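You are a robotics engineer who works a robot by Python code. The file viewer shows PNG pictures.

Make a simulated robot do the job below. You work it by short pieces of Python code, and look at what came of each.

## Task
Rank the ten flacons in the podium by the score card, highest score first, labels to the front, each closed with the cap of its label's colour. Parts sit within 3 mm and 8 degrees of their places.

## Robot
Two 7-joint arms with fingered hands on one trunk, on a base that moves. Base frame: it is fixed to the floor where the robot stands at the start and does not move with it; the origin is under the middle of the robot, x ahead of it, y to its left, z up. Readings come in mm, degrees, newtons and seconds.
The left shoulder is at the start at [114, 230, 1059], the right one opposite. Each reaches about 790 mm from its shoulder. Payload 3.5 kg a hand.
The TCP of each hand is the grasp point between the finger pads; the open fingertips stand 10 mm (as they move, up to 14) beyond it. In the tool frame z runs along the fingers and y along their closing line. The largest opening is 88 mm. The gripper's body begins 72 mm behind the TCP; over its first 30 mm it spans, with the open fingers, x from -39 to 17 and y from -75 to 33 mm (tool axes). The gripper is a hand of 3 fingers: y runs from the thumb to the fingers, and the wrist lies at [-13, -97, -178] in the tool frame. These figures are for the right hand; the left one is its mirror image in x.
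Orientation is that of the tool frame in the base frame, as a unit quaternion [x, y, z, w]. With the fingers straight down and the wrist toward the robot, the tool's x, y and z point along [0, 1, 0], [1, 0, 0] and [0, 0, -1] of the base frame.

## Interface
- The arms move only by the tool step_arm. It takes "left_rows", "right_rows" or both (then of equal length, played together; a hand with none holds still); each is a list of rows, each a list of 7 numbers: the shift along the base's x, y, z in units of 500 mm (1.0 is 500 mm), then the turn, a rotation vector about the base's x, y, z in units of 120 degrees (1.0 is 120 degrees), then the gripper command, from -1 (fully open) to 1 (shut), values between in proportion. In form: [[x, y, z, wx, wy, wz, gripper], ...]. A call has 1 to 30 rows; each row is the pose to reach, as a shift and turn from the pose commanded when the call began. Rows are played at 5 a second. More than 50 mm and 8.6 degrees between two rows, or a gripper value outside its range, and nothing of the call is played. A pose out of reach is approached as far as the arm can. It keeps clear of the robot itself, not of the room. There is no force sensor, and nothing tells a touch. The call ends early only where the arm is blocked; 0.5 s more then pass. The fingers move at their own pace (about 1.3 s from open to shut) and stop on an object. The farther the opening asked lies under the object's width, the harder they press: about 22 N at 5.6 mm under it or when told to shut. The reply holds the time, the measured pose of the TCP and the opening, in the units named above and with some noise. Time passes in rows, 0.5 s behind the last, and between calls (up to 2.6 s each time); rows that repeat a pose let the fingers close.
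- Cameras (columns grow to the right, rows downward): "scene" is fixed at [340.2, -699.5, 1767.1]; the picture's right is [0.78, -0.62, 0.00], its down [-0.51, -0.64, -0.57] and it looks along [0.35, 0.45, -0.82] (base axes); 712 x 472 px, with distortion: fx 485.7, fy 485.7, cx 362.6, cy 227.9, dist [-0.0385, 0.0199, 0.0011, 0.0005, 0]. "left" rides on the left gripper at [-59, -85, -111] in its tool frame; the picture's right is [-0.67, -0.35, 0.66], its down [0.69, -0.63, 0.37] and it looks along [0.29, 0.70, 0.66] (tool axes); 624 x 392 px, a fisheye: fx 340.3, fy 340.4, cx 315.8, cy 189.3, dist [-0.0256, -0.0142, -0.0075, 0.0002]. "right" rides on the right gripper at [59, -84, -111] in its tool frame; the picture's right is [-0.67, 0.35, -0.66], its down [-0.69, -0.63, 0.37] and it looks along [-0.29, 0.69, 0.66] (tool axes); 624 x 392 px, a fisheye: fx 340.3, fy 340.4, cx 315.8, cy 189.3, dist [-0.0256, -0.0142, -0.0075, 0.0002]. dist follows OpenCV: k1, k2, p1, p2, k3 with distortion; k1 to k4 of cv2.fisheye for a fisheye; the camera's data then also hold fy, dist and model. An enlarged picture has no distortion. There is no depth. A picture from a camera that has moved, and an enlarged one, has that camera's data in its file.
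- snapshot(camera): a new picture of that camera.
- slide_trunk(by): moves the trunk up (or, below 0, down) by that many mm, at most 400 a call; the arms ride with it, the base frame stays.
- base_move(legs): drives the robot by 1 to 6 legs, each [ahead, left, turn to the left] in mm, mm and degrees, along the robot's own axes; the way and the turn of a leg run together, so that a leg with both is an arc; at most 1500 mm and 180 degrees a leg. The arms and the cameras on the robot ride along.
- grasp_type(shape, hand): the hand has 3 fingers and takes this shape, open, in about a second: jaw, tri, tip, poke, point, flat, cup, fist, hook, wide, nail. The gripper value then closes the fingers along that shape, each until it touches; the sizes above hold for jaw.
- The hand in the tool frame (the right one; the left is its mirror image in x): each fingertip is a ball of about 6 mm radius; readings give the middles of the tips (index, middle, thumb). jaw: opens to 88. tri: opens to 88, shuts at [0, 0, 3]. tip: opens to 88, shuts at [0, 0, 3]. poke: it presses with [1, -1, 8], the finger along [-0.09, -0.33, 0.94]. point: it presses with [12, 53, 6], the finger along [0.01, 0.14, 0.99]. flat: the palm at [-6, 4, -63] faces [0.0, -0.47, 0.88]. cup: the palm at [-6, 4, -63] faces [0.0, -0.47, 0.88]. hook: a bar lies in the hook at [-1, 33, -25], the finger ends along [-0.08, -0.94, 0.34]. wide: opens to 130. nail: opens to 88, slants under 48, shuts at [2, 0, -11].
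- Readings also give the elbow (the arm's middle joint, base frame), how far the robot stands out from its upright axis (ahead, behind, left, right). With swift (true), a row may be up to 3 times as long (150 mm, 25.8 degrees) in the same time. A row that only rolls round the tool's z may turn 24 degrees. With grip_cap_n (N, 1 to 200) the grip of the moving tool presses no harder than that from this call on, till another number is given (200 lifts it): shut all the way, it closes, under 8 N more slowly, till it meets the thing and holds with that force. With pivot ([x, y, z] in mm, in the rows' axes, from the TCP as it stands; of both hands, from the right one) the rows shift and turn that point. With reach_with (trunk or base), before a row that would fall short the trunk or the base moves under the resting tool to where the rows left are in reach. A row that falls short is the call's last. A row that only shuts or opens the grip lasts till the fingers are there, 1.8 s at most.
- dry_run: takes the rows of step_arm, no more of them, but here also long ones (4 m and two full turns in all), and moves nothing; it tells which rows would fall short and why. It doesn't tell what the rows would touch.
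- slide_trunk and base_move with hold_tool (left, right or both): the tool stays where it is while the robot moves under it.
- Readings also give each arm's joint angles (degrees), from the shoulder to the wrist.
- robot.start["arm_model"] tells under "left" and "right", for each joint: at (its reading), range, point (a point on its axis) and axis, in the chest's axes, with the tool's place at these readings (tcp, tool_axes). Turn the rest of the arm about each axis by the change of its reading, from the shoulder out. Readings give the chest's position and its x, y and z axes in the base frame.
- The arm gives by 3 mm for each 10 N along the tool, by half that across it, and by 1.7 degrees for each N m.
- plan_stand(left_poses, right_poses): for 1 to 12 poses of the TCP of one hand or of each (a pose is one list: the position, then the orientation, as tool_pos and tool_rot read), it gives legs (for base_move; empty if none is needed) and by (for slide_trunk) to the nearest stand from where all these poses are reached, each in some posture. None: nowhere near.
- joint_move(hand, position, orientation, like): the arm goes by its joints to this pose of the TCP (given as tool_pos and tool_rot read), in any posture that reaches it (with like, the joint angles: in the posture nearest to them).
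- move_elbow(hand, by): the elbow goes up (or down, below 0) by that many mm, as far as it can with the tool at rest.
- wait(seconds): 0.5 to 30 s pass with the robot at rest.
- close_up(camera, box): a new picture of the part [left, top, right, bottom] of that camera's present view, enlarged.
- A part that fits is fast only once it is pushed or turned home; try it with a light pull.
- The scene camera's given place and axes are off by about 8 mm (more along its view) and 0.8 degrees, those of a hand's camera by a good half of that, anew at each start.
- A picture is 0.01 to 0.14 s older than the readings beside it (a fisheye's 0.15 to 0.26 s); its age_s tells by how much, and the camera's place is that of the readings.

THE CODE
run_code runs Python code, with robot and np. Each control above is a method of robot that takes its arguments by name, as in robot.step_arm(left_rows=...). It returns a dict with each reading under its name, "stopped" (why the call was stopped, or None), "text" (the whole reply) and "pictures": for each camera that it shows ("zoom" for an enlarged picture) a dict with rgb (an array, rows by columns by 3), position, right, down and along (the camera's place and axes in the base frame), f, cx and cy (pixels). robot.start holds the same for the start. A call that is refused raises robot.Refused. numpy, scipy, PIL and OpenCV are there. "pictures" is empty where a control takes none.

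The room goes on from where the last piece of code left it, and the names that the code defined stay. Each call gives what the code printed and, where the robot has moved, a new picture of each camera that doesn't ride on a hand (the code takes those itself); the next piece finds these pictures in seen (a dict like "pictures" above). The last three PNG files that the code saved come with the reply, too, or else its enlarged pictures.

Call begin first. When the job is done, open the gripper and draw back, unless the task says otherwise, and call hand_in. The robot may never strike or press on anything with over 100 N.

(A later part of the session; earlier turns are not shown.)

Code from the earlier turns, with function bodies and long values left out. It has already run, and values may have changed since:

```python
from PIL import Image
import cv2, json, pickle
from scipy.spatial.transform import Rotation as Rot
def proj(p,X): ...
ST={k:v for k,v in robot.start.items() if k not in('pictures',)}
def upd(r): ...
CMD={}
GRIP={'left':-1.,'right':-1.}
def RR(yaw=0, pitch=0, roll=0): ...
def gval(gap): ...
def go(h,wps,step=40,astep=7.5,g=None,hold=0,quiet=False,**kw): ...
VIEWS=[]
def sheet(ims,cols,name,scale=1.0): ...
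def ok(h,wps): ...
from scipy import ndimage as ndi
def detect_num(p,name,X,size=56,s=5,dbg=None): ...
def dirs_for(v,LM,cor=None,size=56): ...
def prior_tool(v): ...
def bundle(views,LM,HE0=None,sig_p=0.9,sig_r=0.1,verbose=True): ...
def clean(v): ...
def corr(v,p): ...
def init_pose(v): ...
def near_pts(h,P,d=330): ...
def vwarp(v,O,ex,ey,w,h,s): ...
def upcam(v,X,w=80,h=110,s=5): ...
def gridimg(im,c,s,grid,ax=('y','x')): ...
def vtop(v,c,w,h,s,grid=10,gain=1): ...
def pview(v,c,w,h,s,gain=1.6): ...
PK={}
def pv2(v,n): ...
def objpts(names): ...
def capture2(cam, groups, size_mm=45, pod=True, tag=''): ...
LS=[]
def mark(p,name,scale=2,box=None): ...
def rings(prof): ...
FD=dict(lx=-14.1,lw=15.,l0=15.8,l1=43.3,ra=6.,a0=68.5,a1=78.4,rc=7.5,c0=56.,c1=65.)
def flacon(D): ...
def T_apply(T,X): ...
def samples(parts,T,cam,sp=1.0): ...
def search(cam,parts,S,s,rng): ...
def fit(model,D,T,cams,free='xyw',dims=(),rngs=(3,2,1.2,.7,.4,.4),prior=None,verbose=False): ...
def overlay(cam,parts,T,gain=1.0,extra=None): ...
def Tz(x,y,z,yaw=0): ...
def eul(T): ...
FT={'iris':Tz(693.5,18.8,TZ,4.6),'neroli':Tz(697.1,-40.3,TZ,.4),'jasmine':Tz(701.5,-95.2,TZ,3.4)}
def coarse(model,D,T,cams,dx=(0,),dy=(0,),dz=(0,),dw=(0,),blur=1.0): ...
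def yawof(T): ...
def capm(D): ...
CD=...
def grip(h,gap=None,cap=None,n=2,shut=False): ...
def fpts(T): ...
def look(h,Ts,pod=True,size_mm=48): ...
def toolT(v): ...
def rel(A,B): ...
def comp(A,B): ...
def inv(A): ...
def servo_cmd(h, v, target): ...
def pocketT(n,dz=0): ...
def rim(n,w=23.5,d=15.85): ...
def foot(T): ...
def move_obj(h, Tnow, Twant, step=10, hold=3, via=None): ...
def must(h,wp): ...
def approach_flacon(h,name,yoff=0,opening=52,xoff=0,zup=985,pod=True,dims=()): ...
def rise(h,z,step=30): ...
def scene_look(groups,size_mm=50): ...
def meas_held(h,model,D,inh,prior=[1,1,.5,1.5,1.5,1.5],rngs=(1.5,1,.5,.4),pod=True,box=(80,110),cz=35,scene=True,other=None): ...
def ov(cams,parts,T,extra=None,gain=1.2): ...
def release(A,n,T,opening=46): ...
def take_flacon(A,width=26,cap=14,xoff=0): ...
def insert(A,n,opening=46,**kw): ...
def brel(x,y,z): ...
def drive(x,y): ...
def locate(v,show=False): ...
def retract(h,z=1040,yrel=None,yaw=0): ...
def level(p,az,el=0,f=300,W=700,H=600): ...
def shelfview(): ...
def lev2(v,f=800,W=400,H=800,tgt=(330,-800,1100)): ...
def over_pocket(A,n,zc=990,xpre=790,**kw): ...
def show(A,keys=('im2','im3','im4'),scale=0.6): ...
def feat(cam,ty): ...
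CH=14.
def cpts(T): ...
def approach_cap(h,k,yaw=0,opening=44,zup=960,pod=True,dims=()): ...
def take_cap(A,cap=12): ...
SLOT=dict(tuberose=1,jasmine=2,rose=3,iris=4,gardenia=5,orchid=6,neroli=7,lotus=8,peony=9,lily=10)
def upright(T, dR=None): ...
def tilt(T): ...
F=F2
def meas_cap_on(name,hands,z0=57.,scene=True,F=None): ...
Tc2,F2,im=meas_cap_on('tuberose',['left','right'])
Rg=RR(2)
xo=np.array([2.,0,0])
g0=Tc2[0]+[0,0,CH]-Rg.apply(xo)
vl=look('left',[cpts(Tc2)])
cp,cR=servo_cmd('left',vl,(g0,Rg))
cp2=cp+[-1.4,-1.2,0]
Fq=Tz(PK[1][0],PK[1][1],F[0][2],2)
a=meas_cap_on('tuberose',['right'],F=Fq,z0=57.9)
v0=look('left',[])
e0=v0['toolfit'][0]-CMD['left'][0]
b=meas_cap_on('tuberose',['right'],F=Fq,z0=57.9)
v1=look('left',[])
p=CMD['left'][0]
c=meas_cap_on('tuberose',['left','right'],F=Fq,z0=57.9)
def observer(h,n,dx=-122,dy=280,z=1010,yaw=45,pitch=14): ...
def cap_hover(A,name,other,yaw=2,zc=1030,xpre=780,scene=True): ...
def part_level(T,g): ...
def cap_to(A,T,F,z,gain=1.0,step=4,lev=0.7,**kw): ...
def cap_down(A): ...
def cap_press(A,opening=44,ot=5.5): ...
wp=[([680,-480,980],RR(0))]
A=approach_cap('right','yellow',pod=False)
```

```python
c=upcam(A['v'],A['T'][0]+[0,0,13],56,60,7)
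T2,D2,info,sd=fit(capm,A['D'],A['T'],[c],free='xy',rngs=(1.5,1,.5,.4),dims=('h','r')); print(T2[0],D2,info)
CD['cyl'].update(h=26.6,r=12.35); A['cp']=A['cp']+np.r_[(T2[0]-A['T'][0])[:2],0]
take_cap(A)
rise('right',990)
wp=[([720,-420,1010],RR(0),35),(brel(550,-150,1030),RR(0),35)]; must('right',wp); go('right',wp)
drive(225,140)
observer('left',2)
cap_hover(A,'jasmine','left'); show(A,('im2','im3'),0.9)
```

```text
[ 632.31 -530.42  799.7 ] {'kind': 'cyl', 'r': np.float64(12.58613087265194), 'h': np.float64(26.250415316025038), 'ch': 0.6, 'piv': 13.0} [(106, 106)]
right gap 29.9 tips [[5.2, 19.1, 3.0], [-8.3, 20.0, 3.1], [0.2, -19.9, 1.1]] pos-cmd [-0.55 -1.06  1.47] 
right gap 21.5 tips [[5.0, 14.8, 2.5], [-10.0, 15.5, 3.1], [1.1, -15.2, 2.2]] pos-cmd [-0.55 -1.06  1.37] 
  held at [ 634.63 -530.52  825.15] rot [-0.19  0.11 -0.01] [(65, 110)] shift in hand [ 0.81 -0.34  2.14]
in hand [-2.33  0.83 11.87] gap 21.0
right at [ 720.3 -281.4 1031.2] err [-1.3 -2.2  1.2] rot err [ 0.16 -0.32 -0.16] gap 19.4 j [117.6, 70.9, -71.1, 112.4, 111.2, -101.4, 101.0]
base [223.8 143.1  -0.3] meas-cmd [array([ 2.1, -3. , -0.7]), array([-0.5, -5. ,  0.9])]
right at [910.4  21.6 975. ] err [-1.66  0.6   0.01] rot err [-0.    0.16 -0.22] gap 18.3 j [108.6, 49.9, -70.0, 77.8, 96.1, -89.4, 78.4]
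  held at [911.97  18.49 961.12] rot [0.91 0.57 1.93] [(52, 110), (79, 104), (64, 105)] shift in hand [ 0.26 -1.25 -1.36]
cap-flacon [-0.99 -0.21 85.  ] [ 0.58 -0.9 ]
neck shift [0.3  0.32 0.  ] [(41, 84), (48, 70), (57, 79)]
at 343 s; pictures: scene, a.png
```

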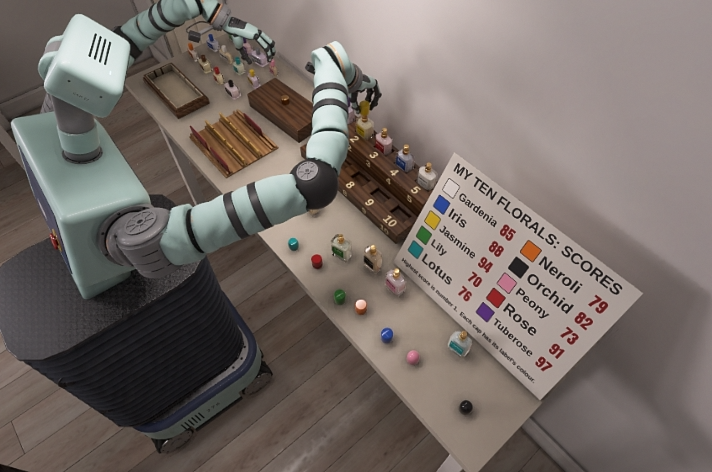

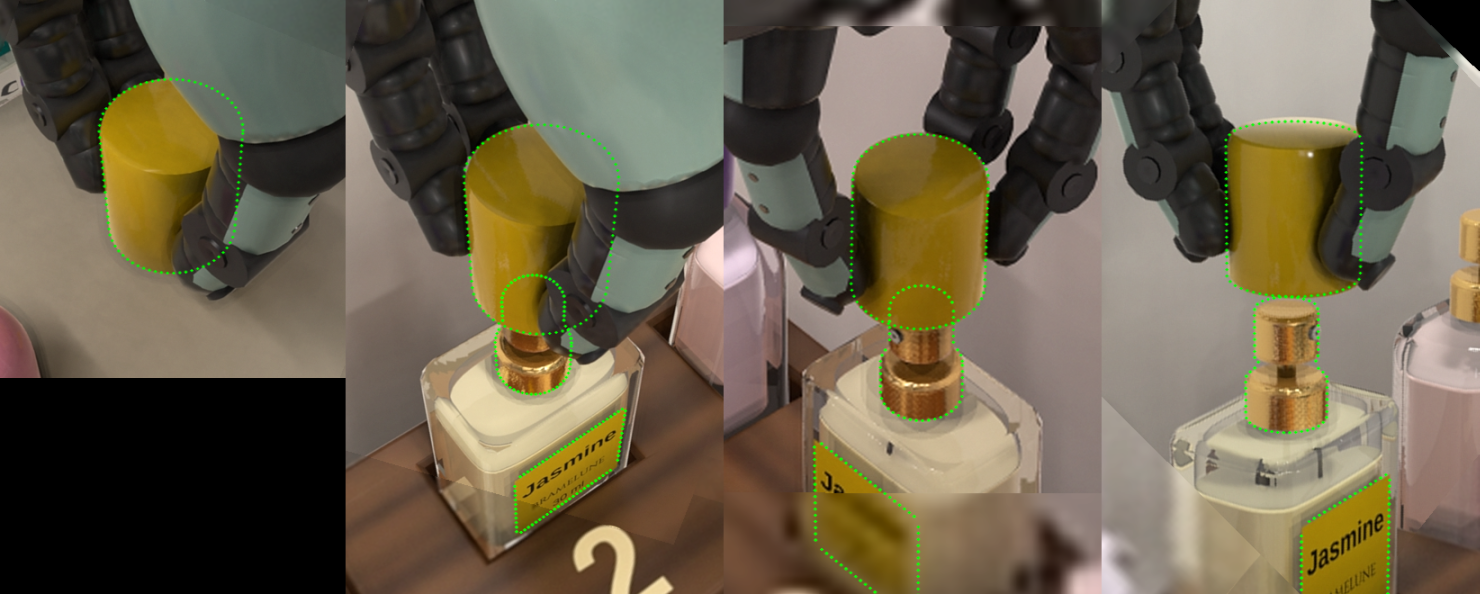

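```python
def refit_dims(A,dims):
    h=A['h']; vs=VIEWS[-3:] if A['kw']['other'] and A['kw']['scene'] else VIEWS[-2:]
    cams=[upcam(w,A['Tn'][0]+[0,0,10],56,64,7) for w in vs]
    T,D,info,sd=fit(capm,A['D'],A['Tn'],cams,free='xyzuv',dims=dims,rngs=(1,.7,.5,.4),prior=[2,2,2,2,2,2]); print(T[0]-A['Tn'][0],tilt(T),{k:round(float(D[k]),2) for k in dims},info)
    return T,D
T,D=refit_dims(A,('r','h')); CD['cyl'].update(r=float(D['r']),h=float(D['h'])); A['Tn']=T; A['inh']=rel(VIEWS[-3]['toolfit'],T)
if cap_down(A): cap_press(A); show(A,('im5','im6'),0.65)
else: show(A,('im4',),1)
```

```text
[-0.05 -0.   -0.21] [ 0.52 -1.27] {'r': 12.34, 'h': 27.18} [(53, 111), (86, 105), (62, 106)]
want 82.5 cap-flacon [ 1.22 -0.03 82.13] tilt [ 0.57 -1.66] tool-cmd [-0.23  1.14 -0.53] gap 18.3
want 82.5 cap-flacon [-0.26 -1.18 82.42] tilt [-0.1   0.97] tool-cmd [-0.03 -0.29 -1.21] gap 18.3
want 82.5 cap-flacon [-0.26  0.05 83.5 ] tilt [-0.46  1.01] tool-cmd [-0.31 -0.16 -0.34] gap 18.3
want 69.5 cap-flacon [ 0.2  -0.17 69.9 ] tilt [0.26 0.32] tool-cmd [-0.01 -0.28  0.06] gap 18.3
want 62.0 cap-flacon [-0.74 -0.15 60.95] tilt [0.56 0.45] tool-cmd [-0.82 -0.19 -0.87] gap 18.3
want 57.6 cap-flacon [ 0.19  0.03 57.49] tilt [0.15 0.22] tool-cmd [-0.36 -0.08 -0.93] gap 18.3
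right gap 17.9 tips [[4.4, 12.9, 3.3], [-8.8, 14.5, 3.2], [1.9, -14.8, 2.5]] pos-cmd [-0.4   0.39 -0.38] 
deflection [-0.62  0.03  4.48]
jasmine cap-F [-0.41 -0.48 57.86] tilt [0.58 1.01] [(65, 107), (88, 105)] | label [-0.32  0.06 -0.55] yaw 2.6 [(88, 88), (87, 87)]
jasmine cap-F [ 0.6  -0.37 58.21] tilt [0.44 0.33] [(71, 106), (82, 105)] | label [ 0.65  0.51 -0.34] yaw 5.3 [(87, 87), (86, 86)]
PULL: cap rose 3.8, flacon rose 3.2
right gap 41.3 tips [[5.1, 27.9, 3.1], [-9.9, 27.7, 4.4], [0.4, -29.3, 2.8]] pos-cmd [ 0.08 -0.12 -0.27] 
jasmine cap-F [ 0.46 -1.02 57.9 ] tilt [-0.93 -0.53] [(99, 106), (95, 107), (95, 105)] | label [ 0.07 -0.96 -0.39] yaw 2.0 [(86, 86), (89, 89), (86, 86)]
at 361 s; pictures: scene, a.png
```

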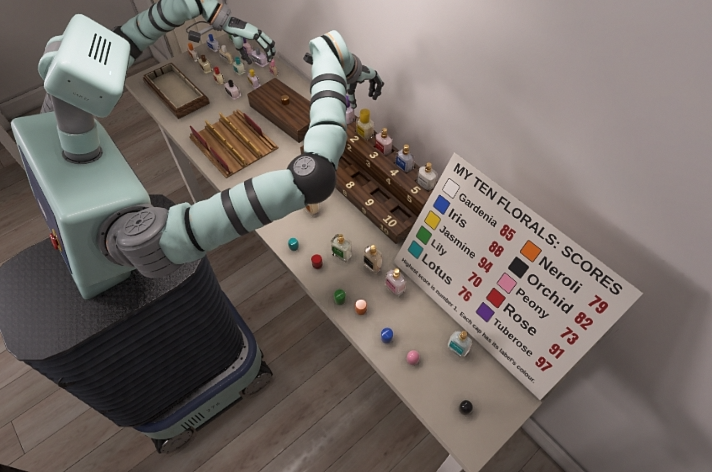

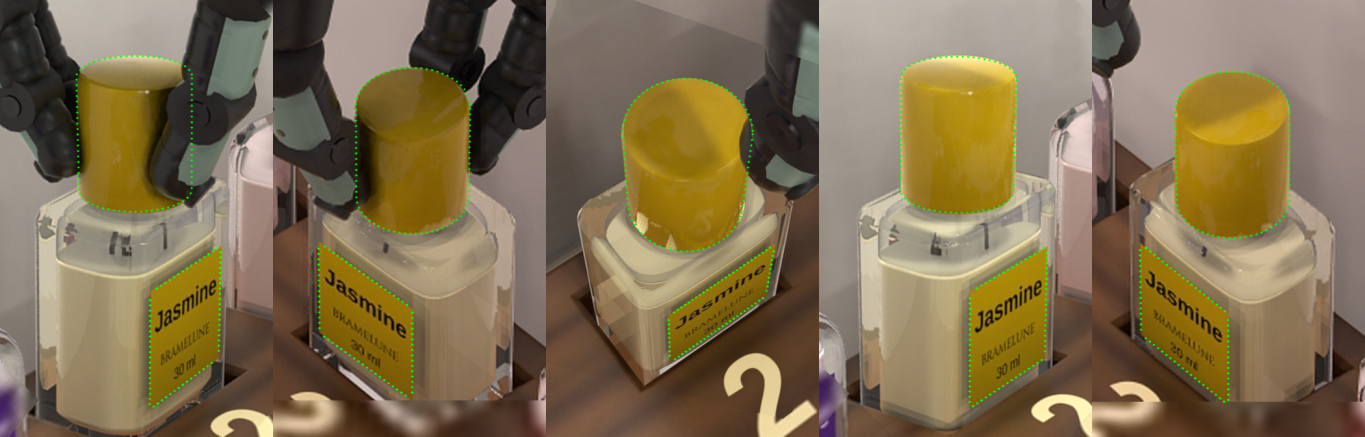

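```python
def fetch_cap(k,base,pod=True,h='right',yaw=0):
    o='left' if h=='right' else 'right'
    retract(o,1080,yrel=220 if o=='left' else -260); retract(h,1030,yrel=-170 if h=='right' else 140)
    drive(*base)
    A=approach_cap(h,k,pod=pod,yaw=yaw); print(ST[h+'_elbow']); return A
def carry(A,base,z=1030):
    h=A['h']; rise(h,980); wp=[(brel(550,-150 if h=='right' else 150,z),RR(0),35)]; must(h,wp); go(h,wp,quiet=True); drive(*base)
CD['grv'].update(h=26.3,r=12.4)
A=fetch_cap('red',(140,-30))
take_cap(A); carry(A,(225,65)); observer('left',3); cap_hover(A,'rose','left'); show(A,('im','im2','im3'),0.7)
```

```text
base [136.1 -29.7  -0.2] meas-cmd [array([6.18, 3.63, 0.8 ]), array([ 3.3 ,  2.43, -3.5 ])]
right at [ 614.8 -176.1  855.1] err [ 0.6 -0.4 -2.6] rot err [-0.08  0.24  0.16] gap 43.3 j [96.9, 70.5, -78.2, 136.4, 82.6, -96.5, 122.4]
red [ 614.7  -178.27  799.7 ] [(76, 105)] vs survey [ 0.5  -0.57  0.  ] {}
[473.4, -465.4, 1080.9]
right gap 31.3 tips [[4.9, 23.1, 2.9], [-9.6, 21.5, 2.8], [0.3, -23.9, 2.5]] pos-cmd [-0.33 -0.72 -0.47] 
right gap 16.7 tips [[5.5, 13.4, 2.7], [-10.1, 15.0, 3.5], [0.9, -15.9, 2.8]] pos-cmd [-0.23 -0.72 -0.37] 
  held at [ 612.44 -176.43  827.3 ] rot [2.26 1.3  0.08] [(58, 109)] shift in hand [-1.81  0.28 -0.05]
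in hand [-1.72 -1.81 14.04] gap 15.7
base [225.3  65.7  -0.4] meas-cmd [array([-1.38, -0.73,  0.1 ]), array([-1.57, -0.68, -0.4 ])]
right at [918.  -52.5 976.6] err [ 0.8   0.04 -0.44] rot err [ 0.08 -0.08 -0.06] gap 16.2 j [107.5, 49.0, -67.6, 76.7, 95.5, -90.9, 77.9]
  held at [917.7  -55.54 959.56] rot [2.06 0.77 2.06] [(41, 109), (65, 103), (48, 103)] shift in hand [ 1.58 -1.46 -2.44]
cap-flacon [ 2.25 -1.22 83.56] [ 0.81 -2.04]
neck shift [0.31 0.11 0.  ] [(45, 83), (46, 69), (64, 79)]
at 387 s; pictures: scene, a.png
```

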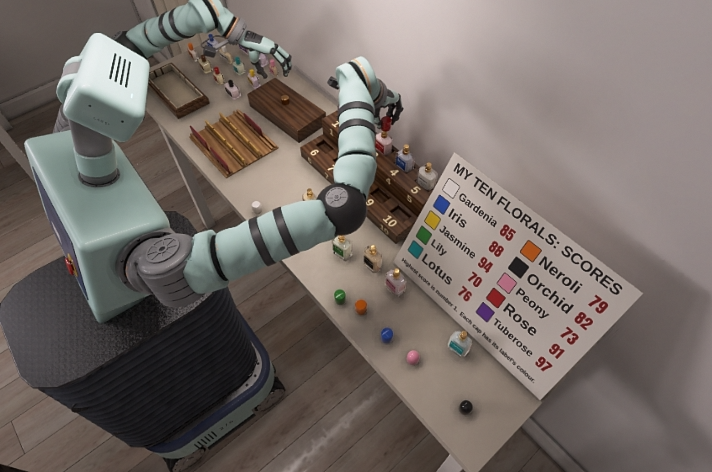

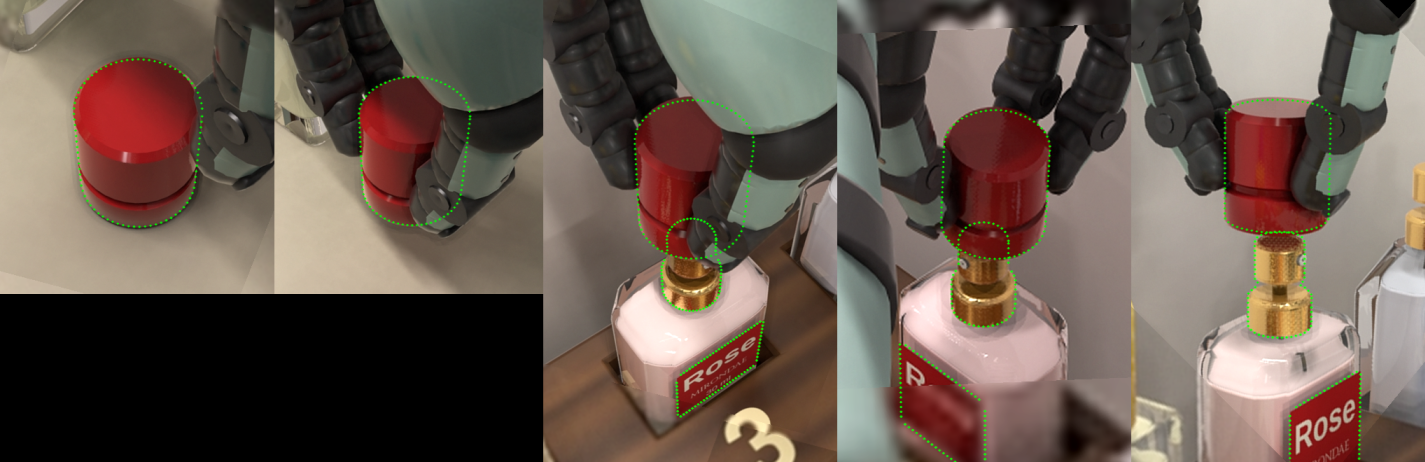

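```python
T,D=refit_dims(A,('r','h')); CD['grv'].update(r=float(D['r']),h=float(D['h'])); A['Tn']=T; A['inh']=rel(VIEWS[-3]['toolfit'],T)
if cap_down(A): cap_press(A); show(A,('im5','im6'),0.55)
else: show(A,('im4',),1)
```

```text
[ 0.15  0.56 -1.14] [ 2.05 -3.28] {'r': 11.93, 'h': 28.42} [(48, 110), (82, 104), (69, 105)]
want 82.5 cap-flacon [-0.08  0.08 83.47] tilt [ 0.58 -1.17] tool-cmd [0.68 0.52 0.04] gap 16.2
want 69.5 cap-flacon [-0.34  0.48 69.8 ] tilt [ 1.07 -0.26] tool-cmd [0.66 0.98 0.31] gap 16.2
want 62.0 cap-flacon [ 0.33 -0.27 61.56] tilt [0.21 1.36] tool-cmd [ 1.28  1.16 -0.54] gap 16.7
want 57.6 cap-flacon [-0.39 -0.37 57.62] tilt [-0.01  1.71] tool-cmd [ 0.8   1.18 -0.69] gap 16.7
right gap 14.2 tips [[6.1, 11.1, 2.9], [-9.0, 15.3, 4.0], [-0.2, -15.1, 1.6]] pos-cmd [-0.29  0.97 -1.  ] 
deflection [-0.64  0.78  4.15]
rose cap-F [-0.08 -0.46 57.34] tilt [ 1.25 -0.88] [(73, 106), (92, 104)] | label [ 0.1  -0.44 -0.45] yaw 1.1 [(87, 87), (85, 87)]
rose cap-F [-0.19 -1.41 59.67] tilt [ 0.79 -0.58] [(74, 106), (94, 104)] | label [ 0.41 -1.58  1.38] yaw 2.4 [(70, 88), (62, 87)]
PULL: cap rose 5.3, flacon rose 4.9
right gap 41.7 tips [[4.5, 27.9, 3.3], [-8.1, 28.2, 3.4], [0.3, -29.4, 3.1]] pos-cmd [0.5  0.7  0.47] 
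rose cap-F [ 0.97 -0.39 57.45] tilt [ 0.71 -0.52] [(71, 106), (82, 106), (80, 104)] | label [ 1.06 -0.52 -0.42] yaw 3.3 [(86, 86), (87, 87), (87, 87)]
at 402 s; pictures: scene, a.png
```

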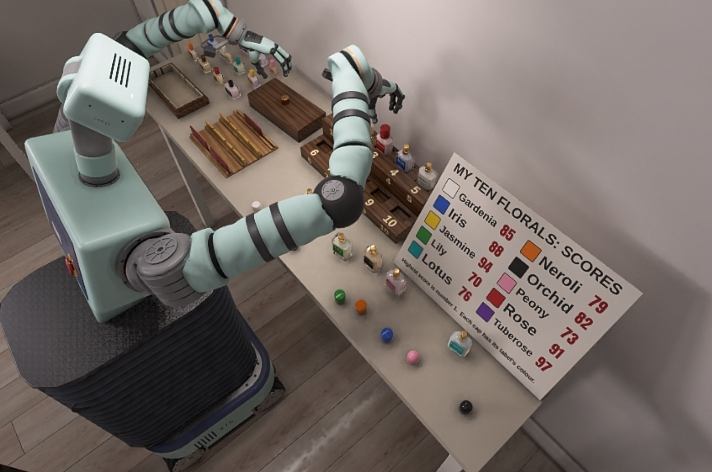

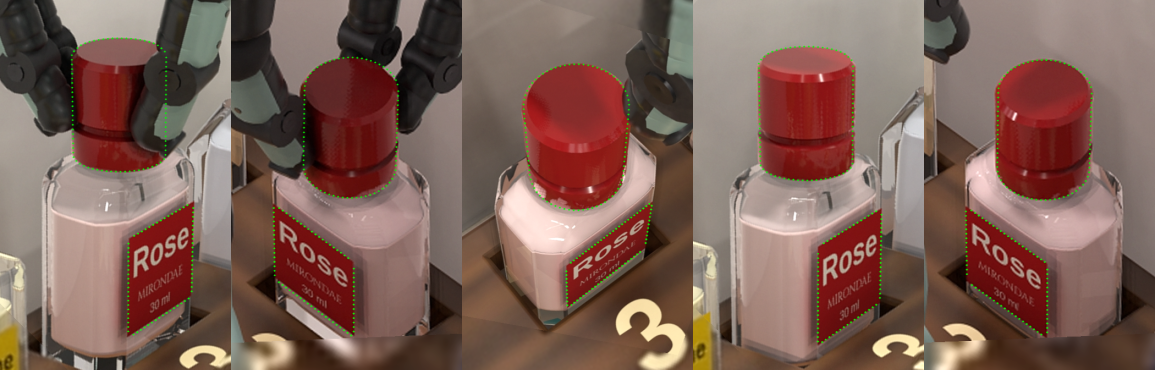

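```python
CD['grv'].update(r=12.1,h=28.2)
A=fetch_cap('blue',(140,-130),pod=False)
take_cap(A); carry(A,(225,-10)); observer('left',4); cap_hover(A,'iris','left'); show(A,('im','im2','im3'),0.6)
```

```text
base [ 146.2 -133.5   -0.4] meas-cmd [array([-7.1,  3.8,  0.5]), array([-5.8,  1.4,  1. ])]
right at [ 624.8 -414.6  857.1] err [ 0.55  0.24 -0.6 ] rot err [-0.24  0.24 -0.16] gap 41.7 j [84.4, 98.1, -71.4, 135.9, 78.2, -71.1, 91.5]
blue [ 623.46 -416.52  799.7 ] [(82, 106)] vs survey [-0.8   0.32  0.  ] {}
[351.1, -644.7, 1104.9]
right gap 31.6 tips [[4.8, 21.7, 3.1], [-8.9, 22.2, 3.1], [0.1, -22.1, 3.1]] pos-cmd [ 1.11  0.51 -1.  ] 
right gap 19.1 tips [[4.6, 15.3, 2.7], [-9.5, 15.2, 2.5], [-0.1, -16.3, 1.7]] pos-cmd [ 1.11  0.51 -1.1 ] 
  held at [ 623.94 -417.11  825.89] rot [-0.12  4.1  -0.04] [(59, 111)] shift in hand [ 0.01 -0.41  1.66]
in hand [-2.4   0.02 12.34] gap 19.2
base [219.6  -7.4  -0.1] meas-cmd [array([ 6.48, -5.98,  0.  ]), array([ 9.62, -5.08,  1.2 ])]
right at [ 918.1 -125.3  975.7] err [-1.47  0.8   0.48] rot err [-0.4  -0.25 -0.06] gap 17.3 j [108.2, 48.2, -67.6, 74.8, 95.3, -91.0, 77.0]
  held at [ 919.16 -127.14  962.37] rot [1.97 2.14 2.11] [(40, 112), (74, 105), (68, 105)] shift in hand [-0.83  0.97 -0.2 ]
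cap-flacon [-0.51  1.36 86.49] [ 2.18 -1.93]
neck shift [0.32 0.15 0.  ] [(45, 84), (54, 69), (59, 79)]
at 430 s; pictures: scene, a.png
```

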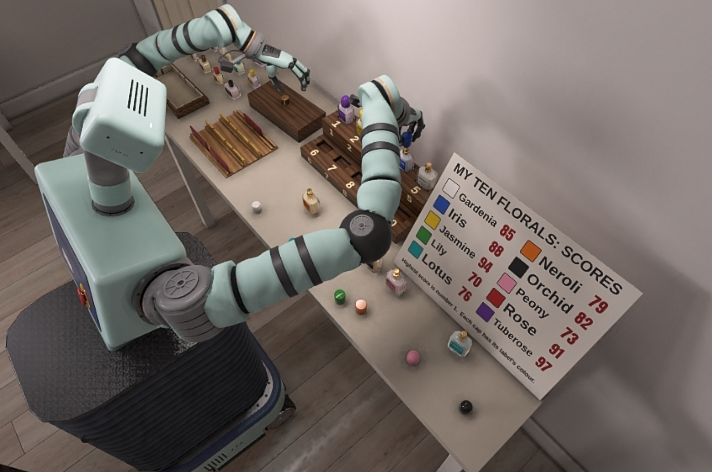

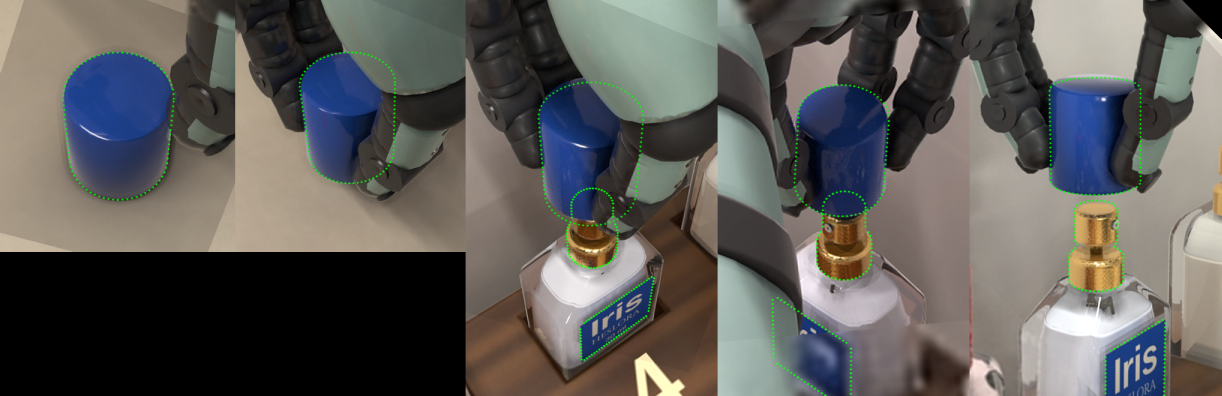

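```python
_capm=capm
def capm(D):
    if D['kind']=='cyl2':
        r,h=D['r'],D['h']; return [('cap',rings([(D['rb']-.3,0),(D['rb'],.3),(r,h-D['ch']),(r-D['ch'],h),(r*.6,h+D['cr']*.62),(r*.3,h+D['cr']*.9),(.1,h+D['cr'])]))]
    return _capm(D)
# refine the plain cylinder on the unheld yellow cap (last views of Jasmine)
vs=[v for v in VIEWS if abs(v['t']-361)<1.5][-3:]; print([(v['cam'],v['t']) for v in vs])
T0=(FT['jasmine'][0]+[0.3,0,57.7],Rot.identity()); cams=[upcam(w,T0[0]+[0,0,13],50,56,8) for w in vs]
T,D,info,sd=fit(capm,dict(kind='cyl2',r=12.3,rb=12.2,h=26.8,ch=.6,cr=1.2,piv=13.),T0,cams,free='xyz',dims=('r','rb','h','cr'),rngs=(1.5,1,.7,.4,.3)); print(T[0]-T0[0],D,info)
CD['cyl']={k:(float(x) if k!='kind' else x) for k,x in D.items()}; A['D']=CD['cyl']
T,D=refit_dims(A,()); A['Tn']=T; A['inh']=rel(VIEWS[-3]['toolfit'],T)
if cap_down(A): cap_press(A); show(A,('im5','im6'),0.55)
else: show(A,('im4',),1)
```

```text
[('right', 360.5), ('left', 360.5), ('scene', 360.5)]
[-0.29 -0.15  0.11] {'kind': 'cyl2', 'r': np.float64(12.140939552177773), 'rb': np.float64(12.143558656545116), 'h': np.float64(27.582771579147245), 'ch': 0.6, 'cr': np.float64(1.2), 'piv': 13.0} [(91, 106), (106, 106), (105, 105)]
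[ 0.14  0.04 -0.28] [ 2.87 -2.08] {} [(44, 111), (61, 104), (60, 105)]
want 82.5 cap-flacon [-0.65 -0.32 82.99] tilt [-0.56 -0.24] tool-cmd [-1.57  0.76  0.28] gap 17.3
want 69.5 cap-flacon [-0.19  0.25 67.54] tilt [-0.6  -0.42] tool-cmd [-1.57  1.16 -1.66] gap 17.3
want 62.0 cap-flacon [-0.23 -0.64 64.8 ] tilt [ 0.27 -4.37] tool-cmd [-1.66  0.26  0.5 ] gap 17.4
STUCK ON COLLAR
at 434 s; pictures: scene, a.png
```

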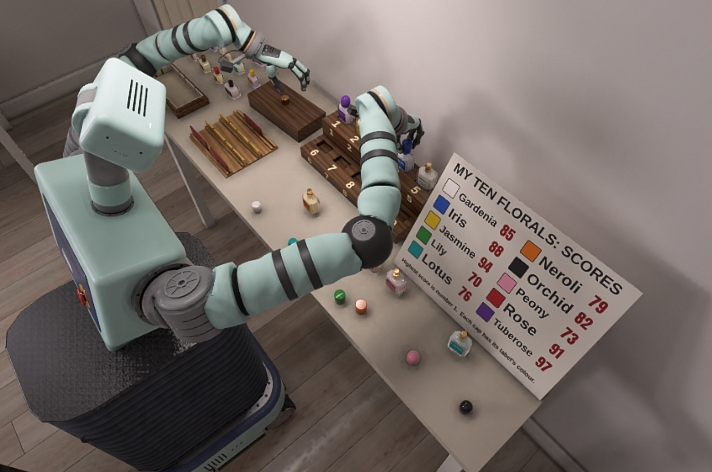

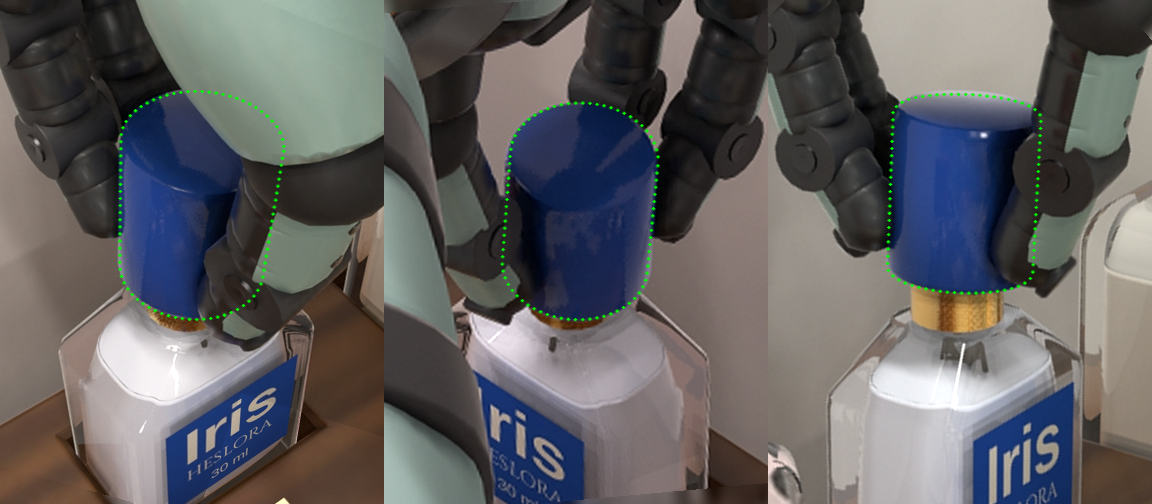

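```python
def cap_collar(A):
    F=FT[A['fl']]; kw=A['kw']; T=A['Tn']
    for attempt in range(3):
        for it in range(4):
            if (it or not attempt) and np.linalg.norm((T[0]-F[0])[:2])<0.45 and np.linalg.norm(tilt(T))<2 and 66<T[0][2]-F[0][2]<70.5: break
            T=cap_to(A,T,F,68,gain=0.6,lev=0.7 if np.linalg.norm(tilt(T))>1.5 else 0,step=3,**kw)
        T=cap_to(A,T,F,62,gain=0.3,lev=0,step=2,**kw)
        if T[0][2]-F[0][2]<63.7: break
        print('caught on the collar')
    else: return False
    T=cap_to(A,T,F,57.6,gain=0.4,lev=0.5 if np.linalg.norm(tilt(T))>2 else 0,step=2.5,**kw)
    return T[0][2]-F[0][2]<59.5
def cap_down(A):
    F=FT[A['fl']]; kw=A['kw']; T=A['Tn']
    for it in range(4):
        T=cap_to(A,T,F,83,gain=1 if it==0 else 0.6,**kw)
        if np.linalg.norm((T[0]-F[0])[:2])<0.9 and np.linalg.norm(tilt(T))<2.2: break
    else: print('NOT ALIGNED'); return False
    T=cap_to(A,T,F,68.5,gain=0.6,lev=0.5,**kw)
    if T[0][2]-F[0][2]>72: print('STUCK HIGH'); return False
    return cap_collar(A)
if cap_collar(A): cap_press(A); show(A,('im5','im6'),0.55)
else: show(A,('im4',),1)
```

```text
want 68.0 cap-flacon [ 0.18 -0.29 65.87] tilt [-0.73  2.18] tool-cmd [-1.35  0.56 -1.39] gap 17.4
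want 68.0 cap-flacon [ 0.67 -1.13 67.95] tilt [-0.14  5.04] tool-cmd [-1.1   0.48 -1.23] gap 15.7
want 68.0 cap-flacon [ 0.44 -0.98 68.42] tilt [-0.53  1.82] tool-cmd [-1.23  0.   -0.56] gap 15.7
want 68.0 cap-flacon [-0.7   0.56 67.99] tilt [0.09 0.51] tool-cmd [-1.91  0.83 -0.78] gap 15.7
want 62.0 cap-flacon [-0.99  0.2  65.  ] tilt [0.49 0.5 ] tool-cmd [-1.94  0.78  1.88] gap 16.5
caught on the collar
want 68.0 cap-flacon [-0.65 -0.22 65.44] tilt [ 1.3  -1.91] tool-cmd [-2.18  0.25 -0.15] gap 16.4
want 68.0 cap-flacon [ 0.78  0.58 67.44] tilt [-0.04 -0.6 ] tool-cmd [-1.17  0.75 -0.58] gap 16.4
want 68.0 cap-flacon [ 0.01  0.13 67.91] tilt [ 0.21 -0.48] tool-cmd [-1.32  0.78 -0.92] gap 16.4
want 62.0 cap-flacon [-0.94 -0.48 61.52] tilt [-0.49  1.06] tool-cmd [-2.59  0.97 -1.36] gap 16.4
want 57.6 cap-flacon [ 1.04 -0.4  57.79] tilt [-1.97 -0.21] tool-cmd [-1.21  0.15 -1.58] gap 16.4
right gap 17.1 tips [[4.7, 13.0, 2.4], [-9.5, 15.0, 3.0], [0.9, -15.4, 2.1]] pos-cmd [-1.78  0.06 -1.55] 
deflection [-0.74  0.35  4.2 ]
iris cap-F [ 0.09 -0.52 57.7 ] tilt [0.67 1.25] [(77, 106), (79, 104)] | label [ 0.04 -0.04 -0.42] yaw 2.7 [(89, 89), (61, 87)]
iris cap-F [ 0.84 -0.06 58.67] tilt [ 1.44 -0.35] [(63, 106), (71, 104)] | label [0.59 0.18 0.65] yaw 3.0 [(84, 88), (47, 87)]
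PULL: cap rose 4.3, flacon rose 4.1
right gap 42.9 tips [[5.2, 27.4, 3.1], [-9.1, 28.0, 4.0], [-0.1, -29.6, 3.1]] pos-cmd [-1.79  0.38 -1.58] 
iris cap-F [ 0.07 -0.07 57.89] tilt [0.14 1.1 ] [(82, 106), (99, 106), (90, 104)] | label [ 0.16  0.27 -0.39] yaw 3.5 [(87, 87), (87, 87), (53, 87)]
at 454 s; pictures: scene, a.png
```

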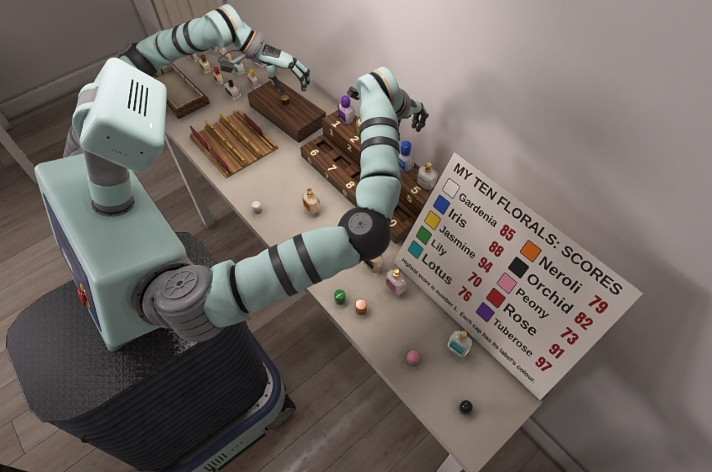

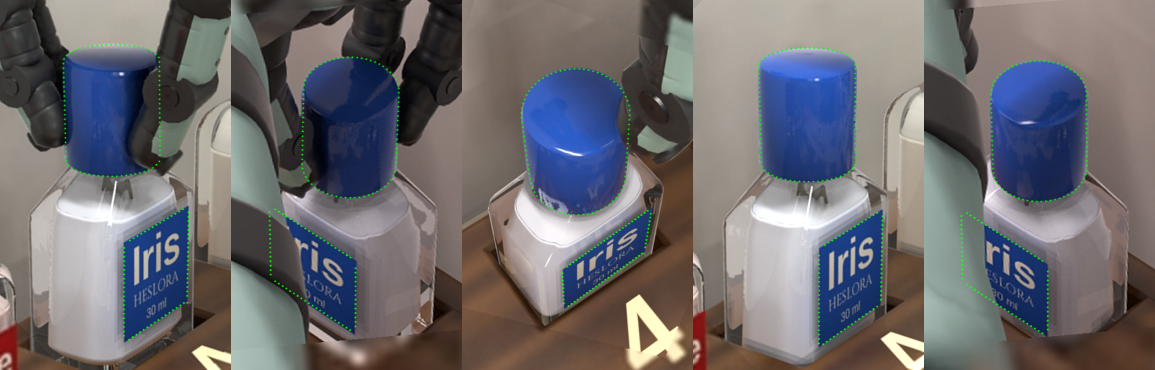

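```python
CD['bar'].update(r=12.25,h=28.3,rb=10.8,rt=9.4)
LABGAIN=2.0
A=fetch_cap('white',(120,170))
cams=[upcam(w,A['T'][0]+[0,0,13],50,56,7) for w in (A['v'],LS[0],LS[1])]
T,D,info,sd=fit(capm,A['D'],A['T'],cams,free='xy',dims=('r','h','rb','rt'),rngs=(1.5,1,.7,.4,.3)); print(T[0],D,info)
sheet([A['im']]+[overlay(c,capm(D),T,1.1) for c in cams],4,'a.png',0.9)
```

```text
base [120.1 168.8  -0.1] meas-cmd [array([-2.9, -0.3,  0.3]), array([-2.8,  0.7, -2.4])]
right at [586.6  48.2 856.3] err [-1.6  -0.35 -1.4 ] rot err [-0.16  0.    0.08] gap 43.3 j [101.7, 65.1, -80.3, 136.9, 86.1, -101.6, 130.5]
white [589.36  44.03 799.7 ] [(56, 97)] vs survey [ 1.15 -2.52  0.  ] {}
[474.8, -248.7, 1087.1]
[588.62  44.2  799.7 ] {'kind': 'bar', 'r': np.float64(12.571454341019631), 'h': np.float64(24.711611879874383), 'rb': np.float64(10.075616569335324), 'rt': np.float64(11.072292519163211), 'm': 0.45, 'piv': 13.0} [(74, 96), (80, 91), (86, 87)]
at 465 s; pictures: scene, a.png
```

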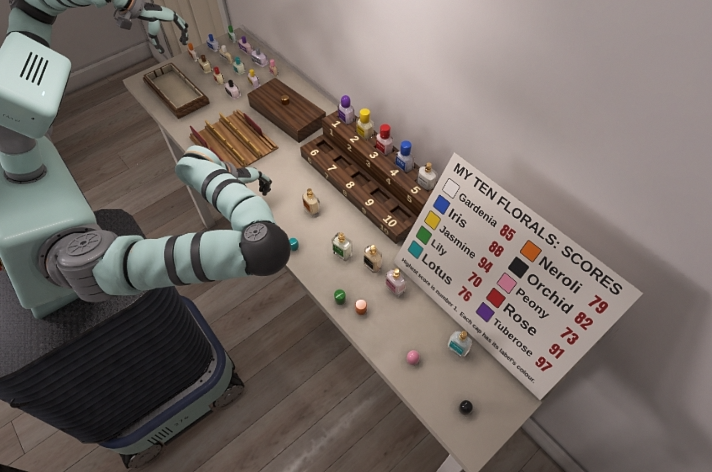

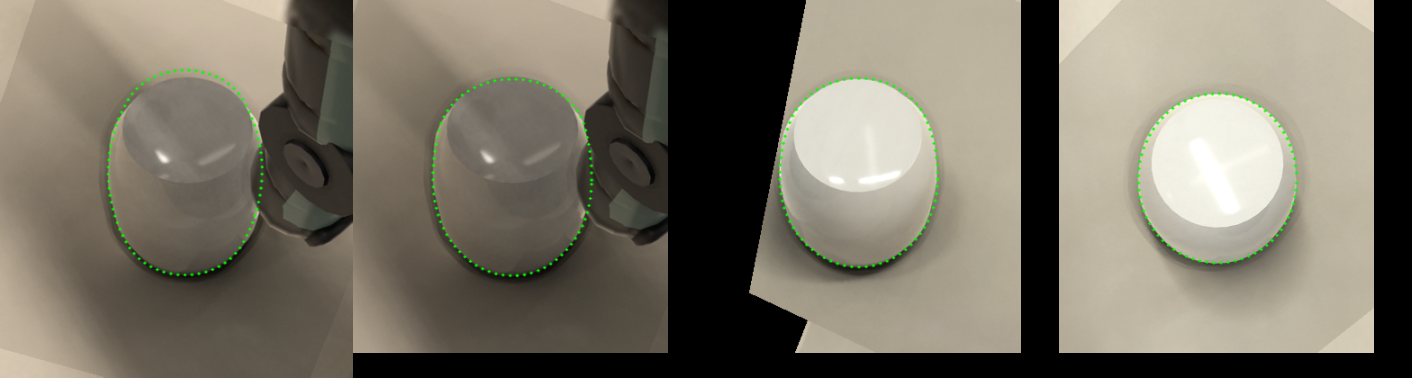

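```python
A['cp']=A['cp']+np.r_[(T[0]-A['T'][0])[:2],0]
CD['bar'].update(r=12.4,h=27.,rb=10.5,rt=9.6)
take_cap(A); A['inh']=(np.array([-2,-.3,14.]),A['Rg'].inv())
carry(A,(235,40)); observer('left',5,dy=300)
LABGAIN=1.5
cap_hover(A,'gardenia','left')
T,D=refit_dims(A,('r','h','rb','rt'))
cams=[upcam(w,T[0]+[0,0,5],52,64,9) for w in VIEWS[-3:]]
sheet([overlay(c,capm(D),T,1.2) for c in cams],3,'a.png')
```

```text
right gap 32.3 tips [[5.0, 22.0, 2.8], [-9.3, 21.9, 2.6], [0.6, -22.6, 2.0]] pos-cmd [-1.37 -1.18 -0.73] 
right gap 18.8 tips [[4.4, 12.5, 2.9], [-10.0, 14.1, 3.4], [0.4, -18.0, 1.7]] pos-cmd [-1.37 -1.18 -0.83] 
  held at [590.39  42.35 823.73] rot [-0.01 -0.29  0.03] [(67, 100)] shift in hand [ 0.69 -1.69 -1.18]
in hand [-3.68  0.69 15.19] gap 18.7
base [233.4  35.3  -0. ] meas-cmd [array([1.78, 2.93, 0.1 ]), array([ 0.24,  2.34, -0.3 ])]
right at [ 921.8 -200.5  976.3] err [-0.04  0.6  -0.46] rot err [ 0.08  0.08 -0.22] gap 16.5 j [101.8, 65.0, -63.8, 81.6, 98.9, -86.5, 65.1]
  held at [ 920.68 -205.24  962.42] rot [-1.48  2.8   1.87] [(42, 101), (53, 95), (53, 98)] shift in hand [-0.73 -2.11  0.63]
cap-flacon [-0.92 -2.13 86.66] [2.78 1.53]
neck shift [ 0.55 -0.91  0.  ] [(33, 84), (16, 67), (30, 78)]
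[ 0.41  0.42 -0.52] [ 1.34 -0.45] {'r': 12.37, 'h': 27.06, 'rb': 9.76, 'rt': 10.13} [(48, 100), (71, 94), (63, 97)]
at 481 s; pictures: scene, a.png
```

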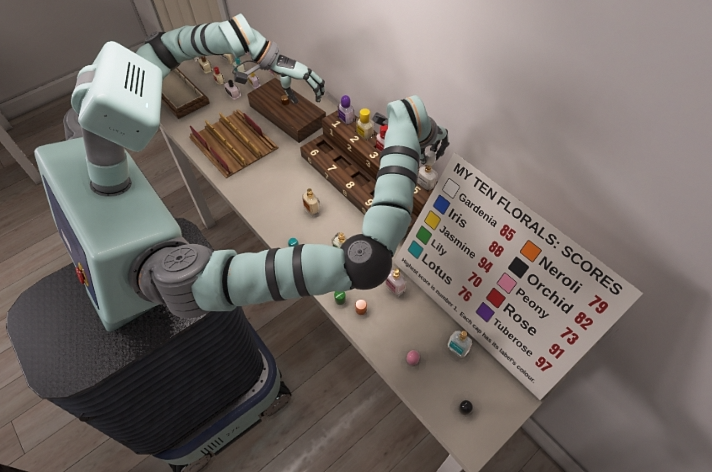

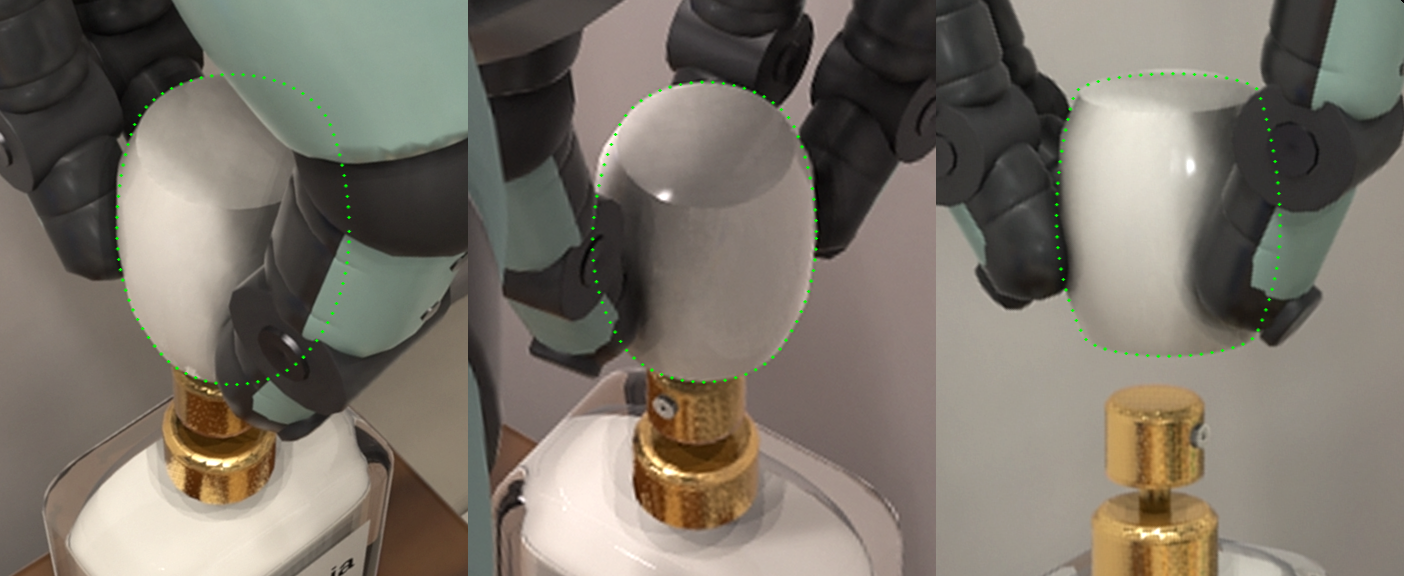

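```python
CD['bar'].update(r=12.35,h=27.5,rb=9.85,rt=9.85,m=0.5)
T,D=refit_dims(A,()); A['Tn']=T; A['inh']=rel(VIEWS[-3]['toolfit'],T)
def neck_fit(vs,F,Tcap,D):
    cams=[upcam(w,F[0]+[0,0,66],40,44,9) for w in vs]
    for c in cams:
        hull=cv2.convexHull(proj(c,T_apply(Tcap,capm(D)[0][1])).astype(np.float32)).astype(np.int32)
        c['mask']=ndi.binary_dilation(cv2.fillPoly(np.zeros(c['ok'].shape,np.uint8),[hull],1)>0,iterations=3)
    m=lambda D:flacon(D)[1:]
    F1=coarse(m,FD,F,cams,np.arange(-2,2.1,.5),np.arange(-2,2.1,.5),blur=0.6)
    F2,_,info,sd=fit(m,FD,F1,cams,free='xyz',rngs=(1,.7,.5,.4),prior=[2,2,.3,1,1,1]); print('neck',F2[0]-F[0],info)
    return F2,np.hstack([overlay(c,m(FD),F2,1.1) for c in cams])
F2,im=neck_fit(VIEWS[-3:],FT['gardenia'],T,D); print(F2[0]-PK[5]); Image.fromarray(im).save('a.png')
```

```text
[ 0.56  0.4  -0.46] [ 0.37 -0.31] {} [(54, 100), (66, 94), (54, 98)]
neck [-0.04  0.08  0.38] [(29, 84), (20, 67), (33, 78)]
[  0.71  -1.33 -13.32]
at 481 s; pictures: a.png
```

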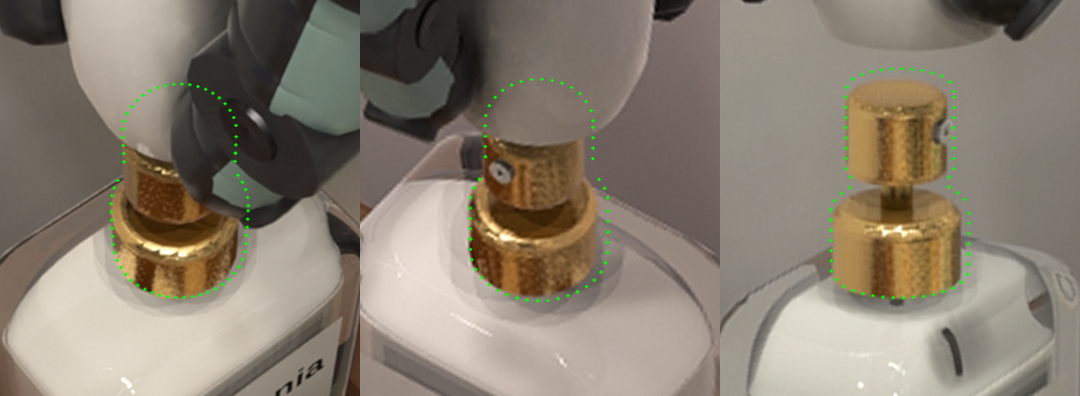

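```python
def neck_fit(vs,F,Tcap=None,D=None):
    cams=[upcam(w,F[0]+[0,0,66],40,44,9) for w in vs]
    if Tcap is not None:
      for c in cams:
        hull=cv2.convexHull(proj(c,T_apply(Tcap,capm(D)[0][1])).astype(np.float32)).astype(np.int32)
        c['mask']=ndi.binary_dilation(cv2.fillPoly(np.zeros(c['ok'].shape,np.uint8),[hull],1)>0,iterations=3)
    m=lambda D:flacon(D)[1:]
    D0=dict(FD,rc=7.4,ra=5.75,a1=78.8)
    F1=coarse(m,D0,F,cams,np.arange(-2,2.1,.5),np.arange(-2,2.1,.5),blur=0.6)
    F2,D2,info,sd=fit(m,D0,F1,cams,free='xy',dims=('rc','ra','a1','c0'),rngs=(1.5,1.2,1,.7,.5,.4),prior=[2,2,.3,1,1,1]); print('neck',F2[0]-F[0],info,{k:round(float(D2[k]),2) for k in('rc','ra','a1','c0')})
    return F2,np.hstack([overlay(c,m(D2),F2,1.1) for c in cams])
F2,im=neck_fit(VIEWS[-3:],FT['gardenia'],T,D); print(F2[0]-PK[5]); Image.fromarray(im).save('b.png'); FT['gardenia']=F2
if cap_down(A): cap_press(A); show(A,('im5','im6'),0.55)
else: show(A,('im4',),1)
```

```text
neck [-0.11  0.79  0.  ] [(46, 77), (44, 64), (68, 75)] {'rc': 7.08, 'ra': 5.46, 'a1': 78.62, 'c0': 56.73}
[  0.64  -0.62 -13.7 ]
want 83.0 cap-flacon [ 0.29  0.04 83.88] tilt [ 1.31 -0.64] tool-cmd [-0.12  0.27  0.39] gap 16.5
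want 68.5 cap-flacon [-0.19 -0.28 69.11] tilt [ 2.08 -0.3 ] tool-cmd [-0.06  0.13  1.06] gap 16.5
want 68.0 cap-flacon [-0.57 -0.33 67.62] tilt [ 1.1  -0.45] tool-cmd [-0.22 -0.33  0.44] gap 16.5
want 68.0 cap-flacon [-0.55 -0.32 67.53] tilt [ 1.05 -0.39] tool-cmd [-0.63 -0.5   0.03] gap 16.5
want 68.0 cap-flacon [ 0.21  0.03 68.74] tilt [ 0.52 -0.32] tool-cmd [-0.28 -0.33  0.65] gap 16.5
want 62.0 cap-flacon [ 0.05  0.54 62.02] tilt [ 0.6  -1.15] tool-cmd [-0.38  0.01  0.63] gap 16.5
want 57.6 cap-flacon [-0.08  0.66 56.83] tilt [ 0.08 -0.35] tool-cmd [-0.62  0.52 -0.14] gap 16.5
right gap 14.7 tips [[4.3, 10.0, 3.1], [-9.5, 12.5, 2.9], [0.4, -15.1, 2.1]] pos-cmd [-1.    1.1  -0.63] 
deflection [0.01 0.51 3.72]
gardenia cap-F [-0.17 -0.46 57.15] tilt [ 0.18 -0.16] [(44, 98), (75, 94)] | label [-0.09 -0.07 -0.45] yaw 4.6 [(83, 85), (85, 87)]
gardenia cap-F [-0.03 -1.28 58.69] tilt [ 0.75 -0.84] [(49, 98), (73, 94)] | label [ 0.03 -0.58  0.77] yaw 5.1 [(70, 85), (84, 90)]
PULL: cap rose 4.3, flacon rose 4.3
right gap 43.0 tips [[5.0, 27.8, 2.7], [-9.2, 28.3, 3.2], [0.1, -28.8, 2.1]] pos-cmd [-0.35 -0.69  0.56] 
gardenia cap-F [ 1.11  0.36 57.38] tilt [ 0.2  -0.32] [(71, 96), (80, 98), (68, 94)] | label [ 1.06  0.34 -0.4 ] yaw 3.6 [(80, 88), (71, 86), (81, 87)]
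at 500 s; pictures: scene, b.png, a.png
```

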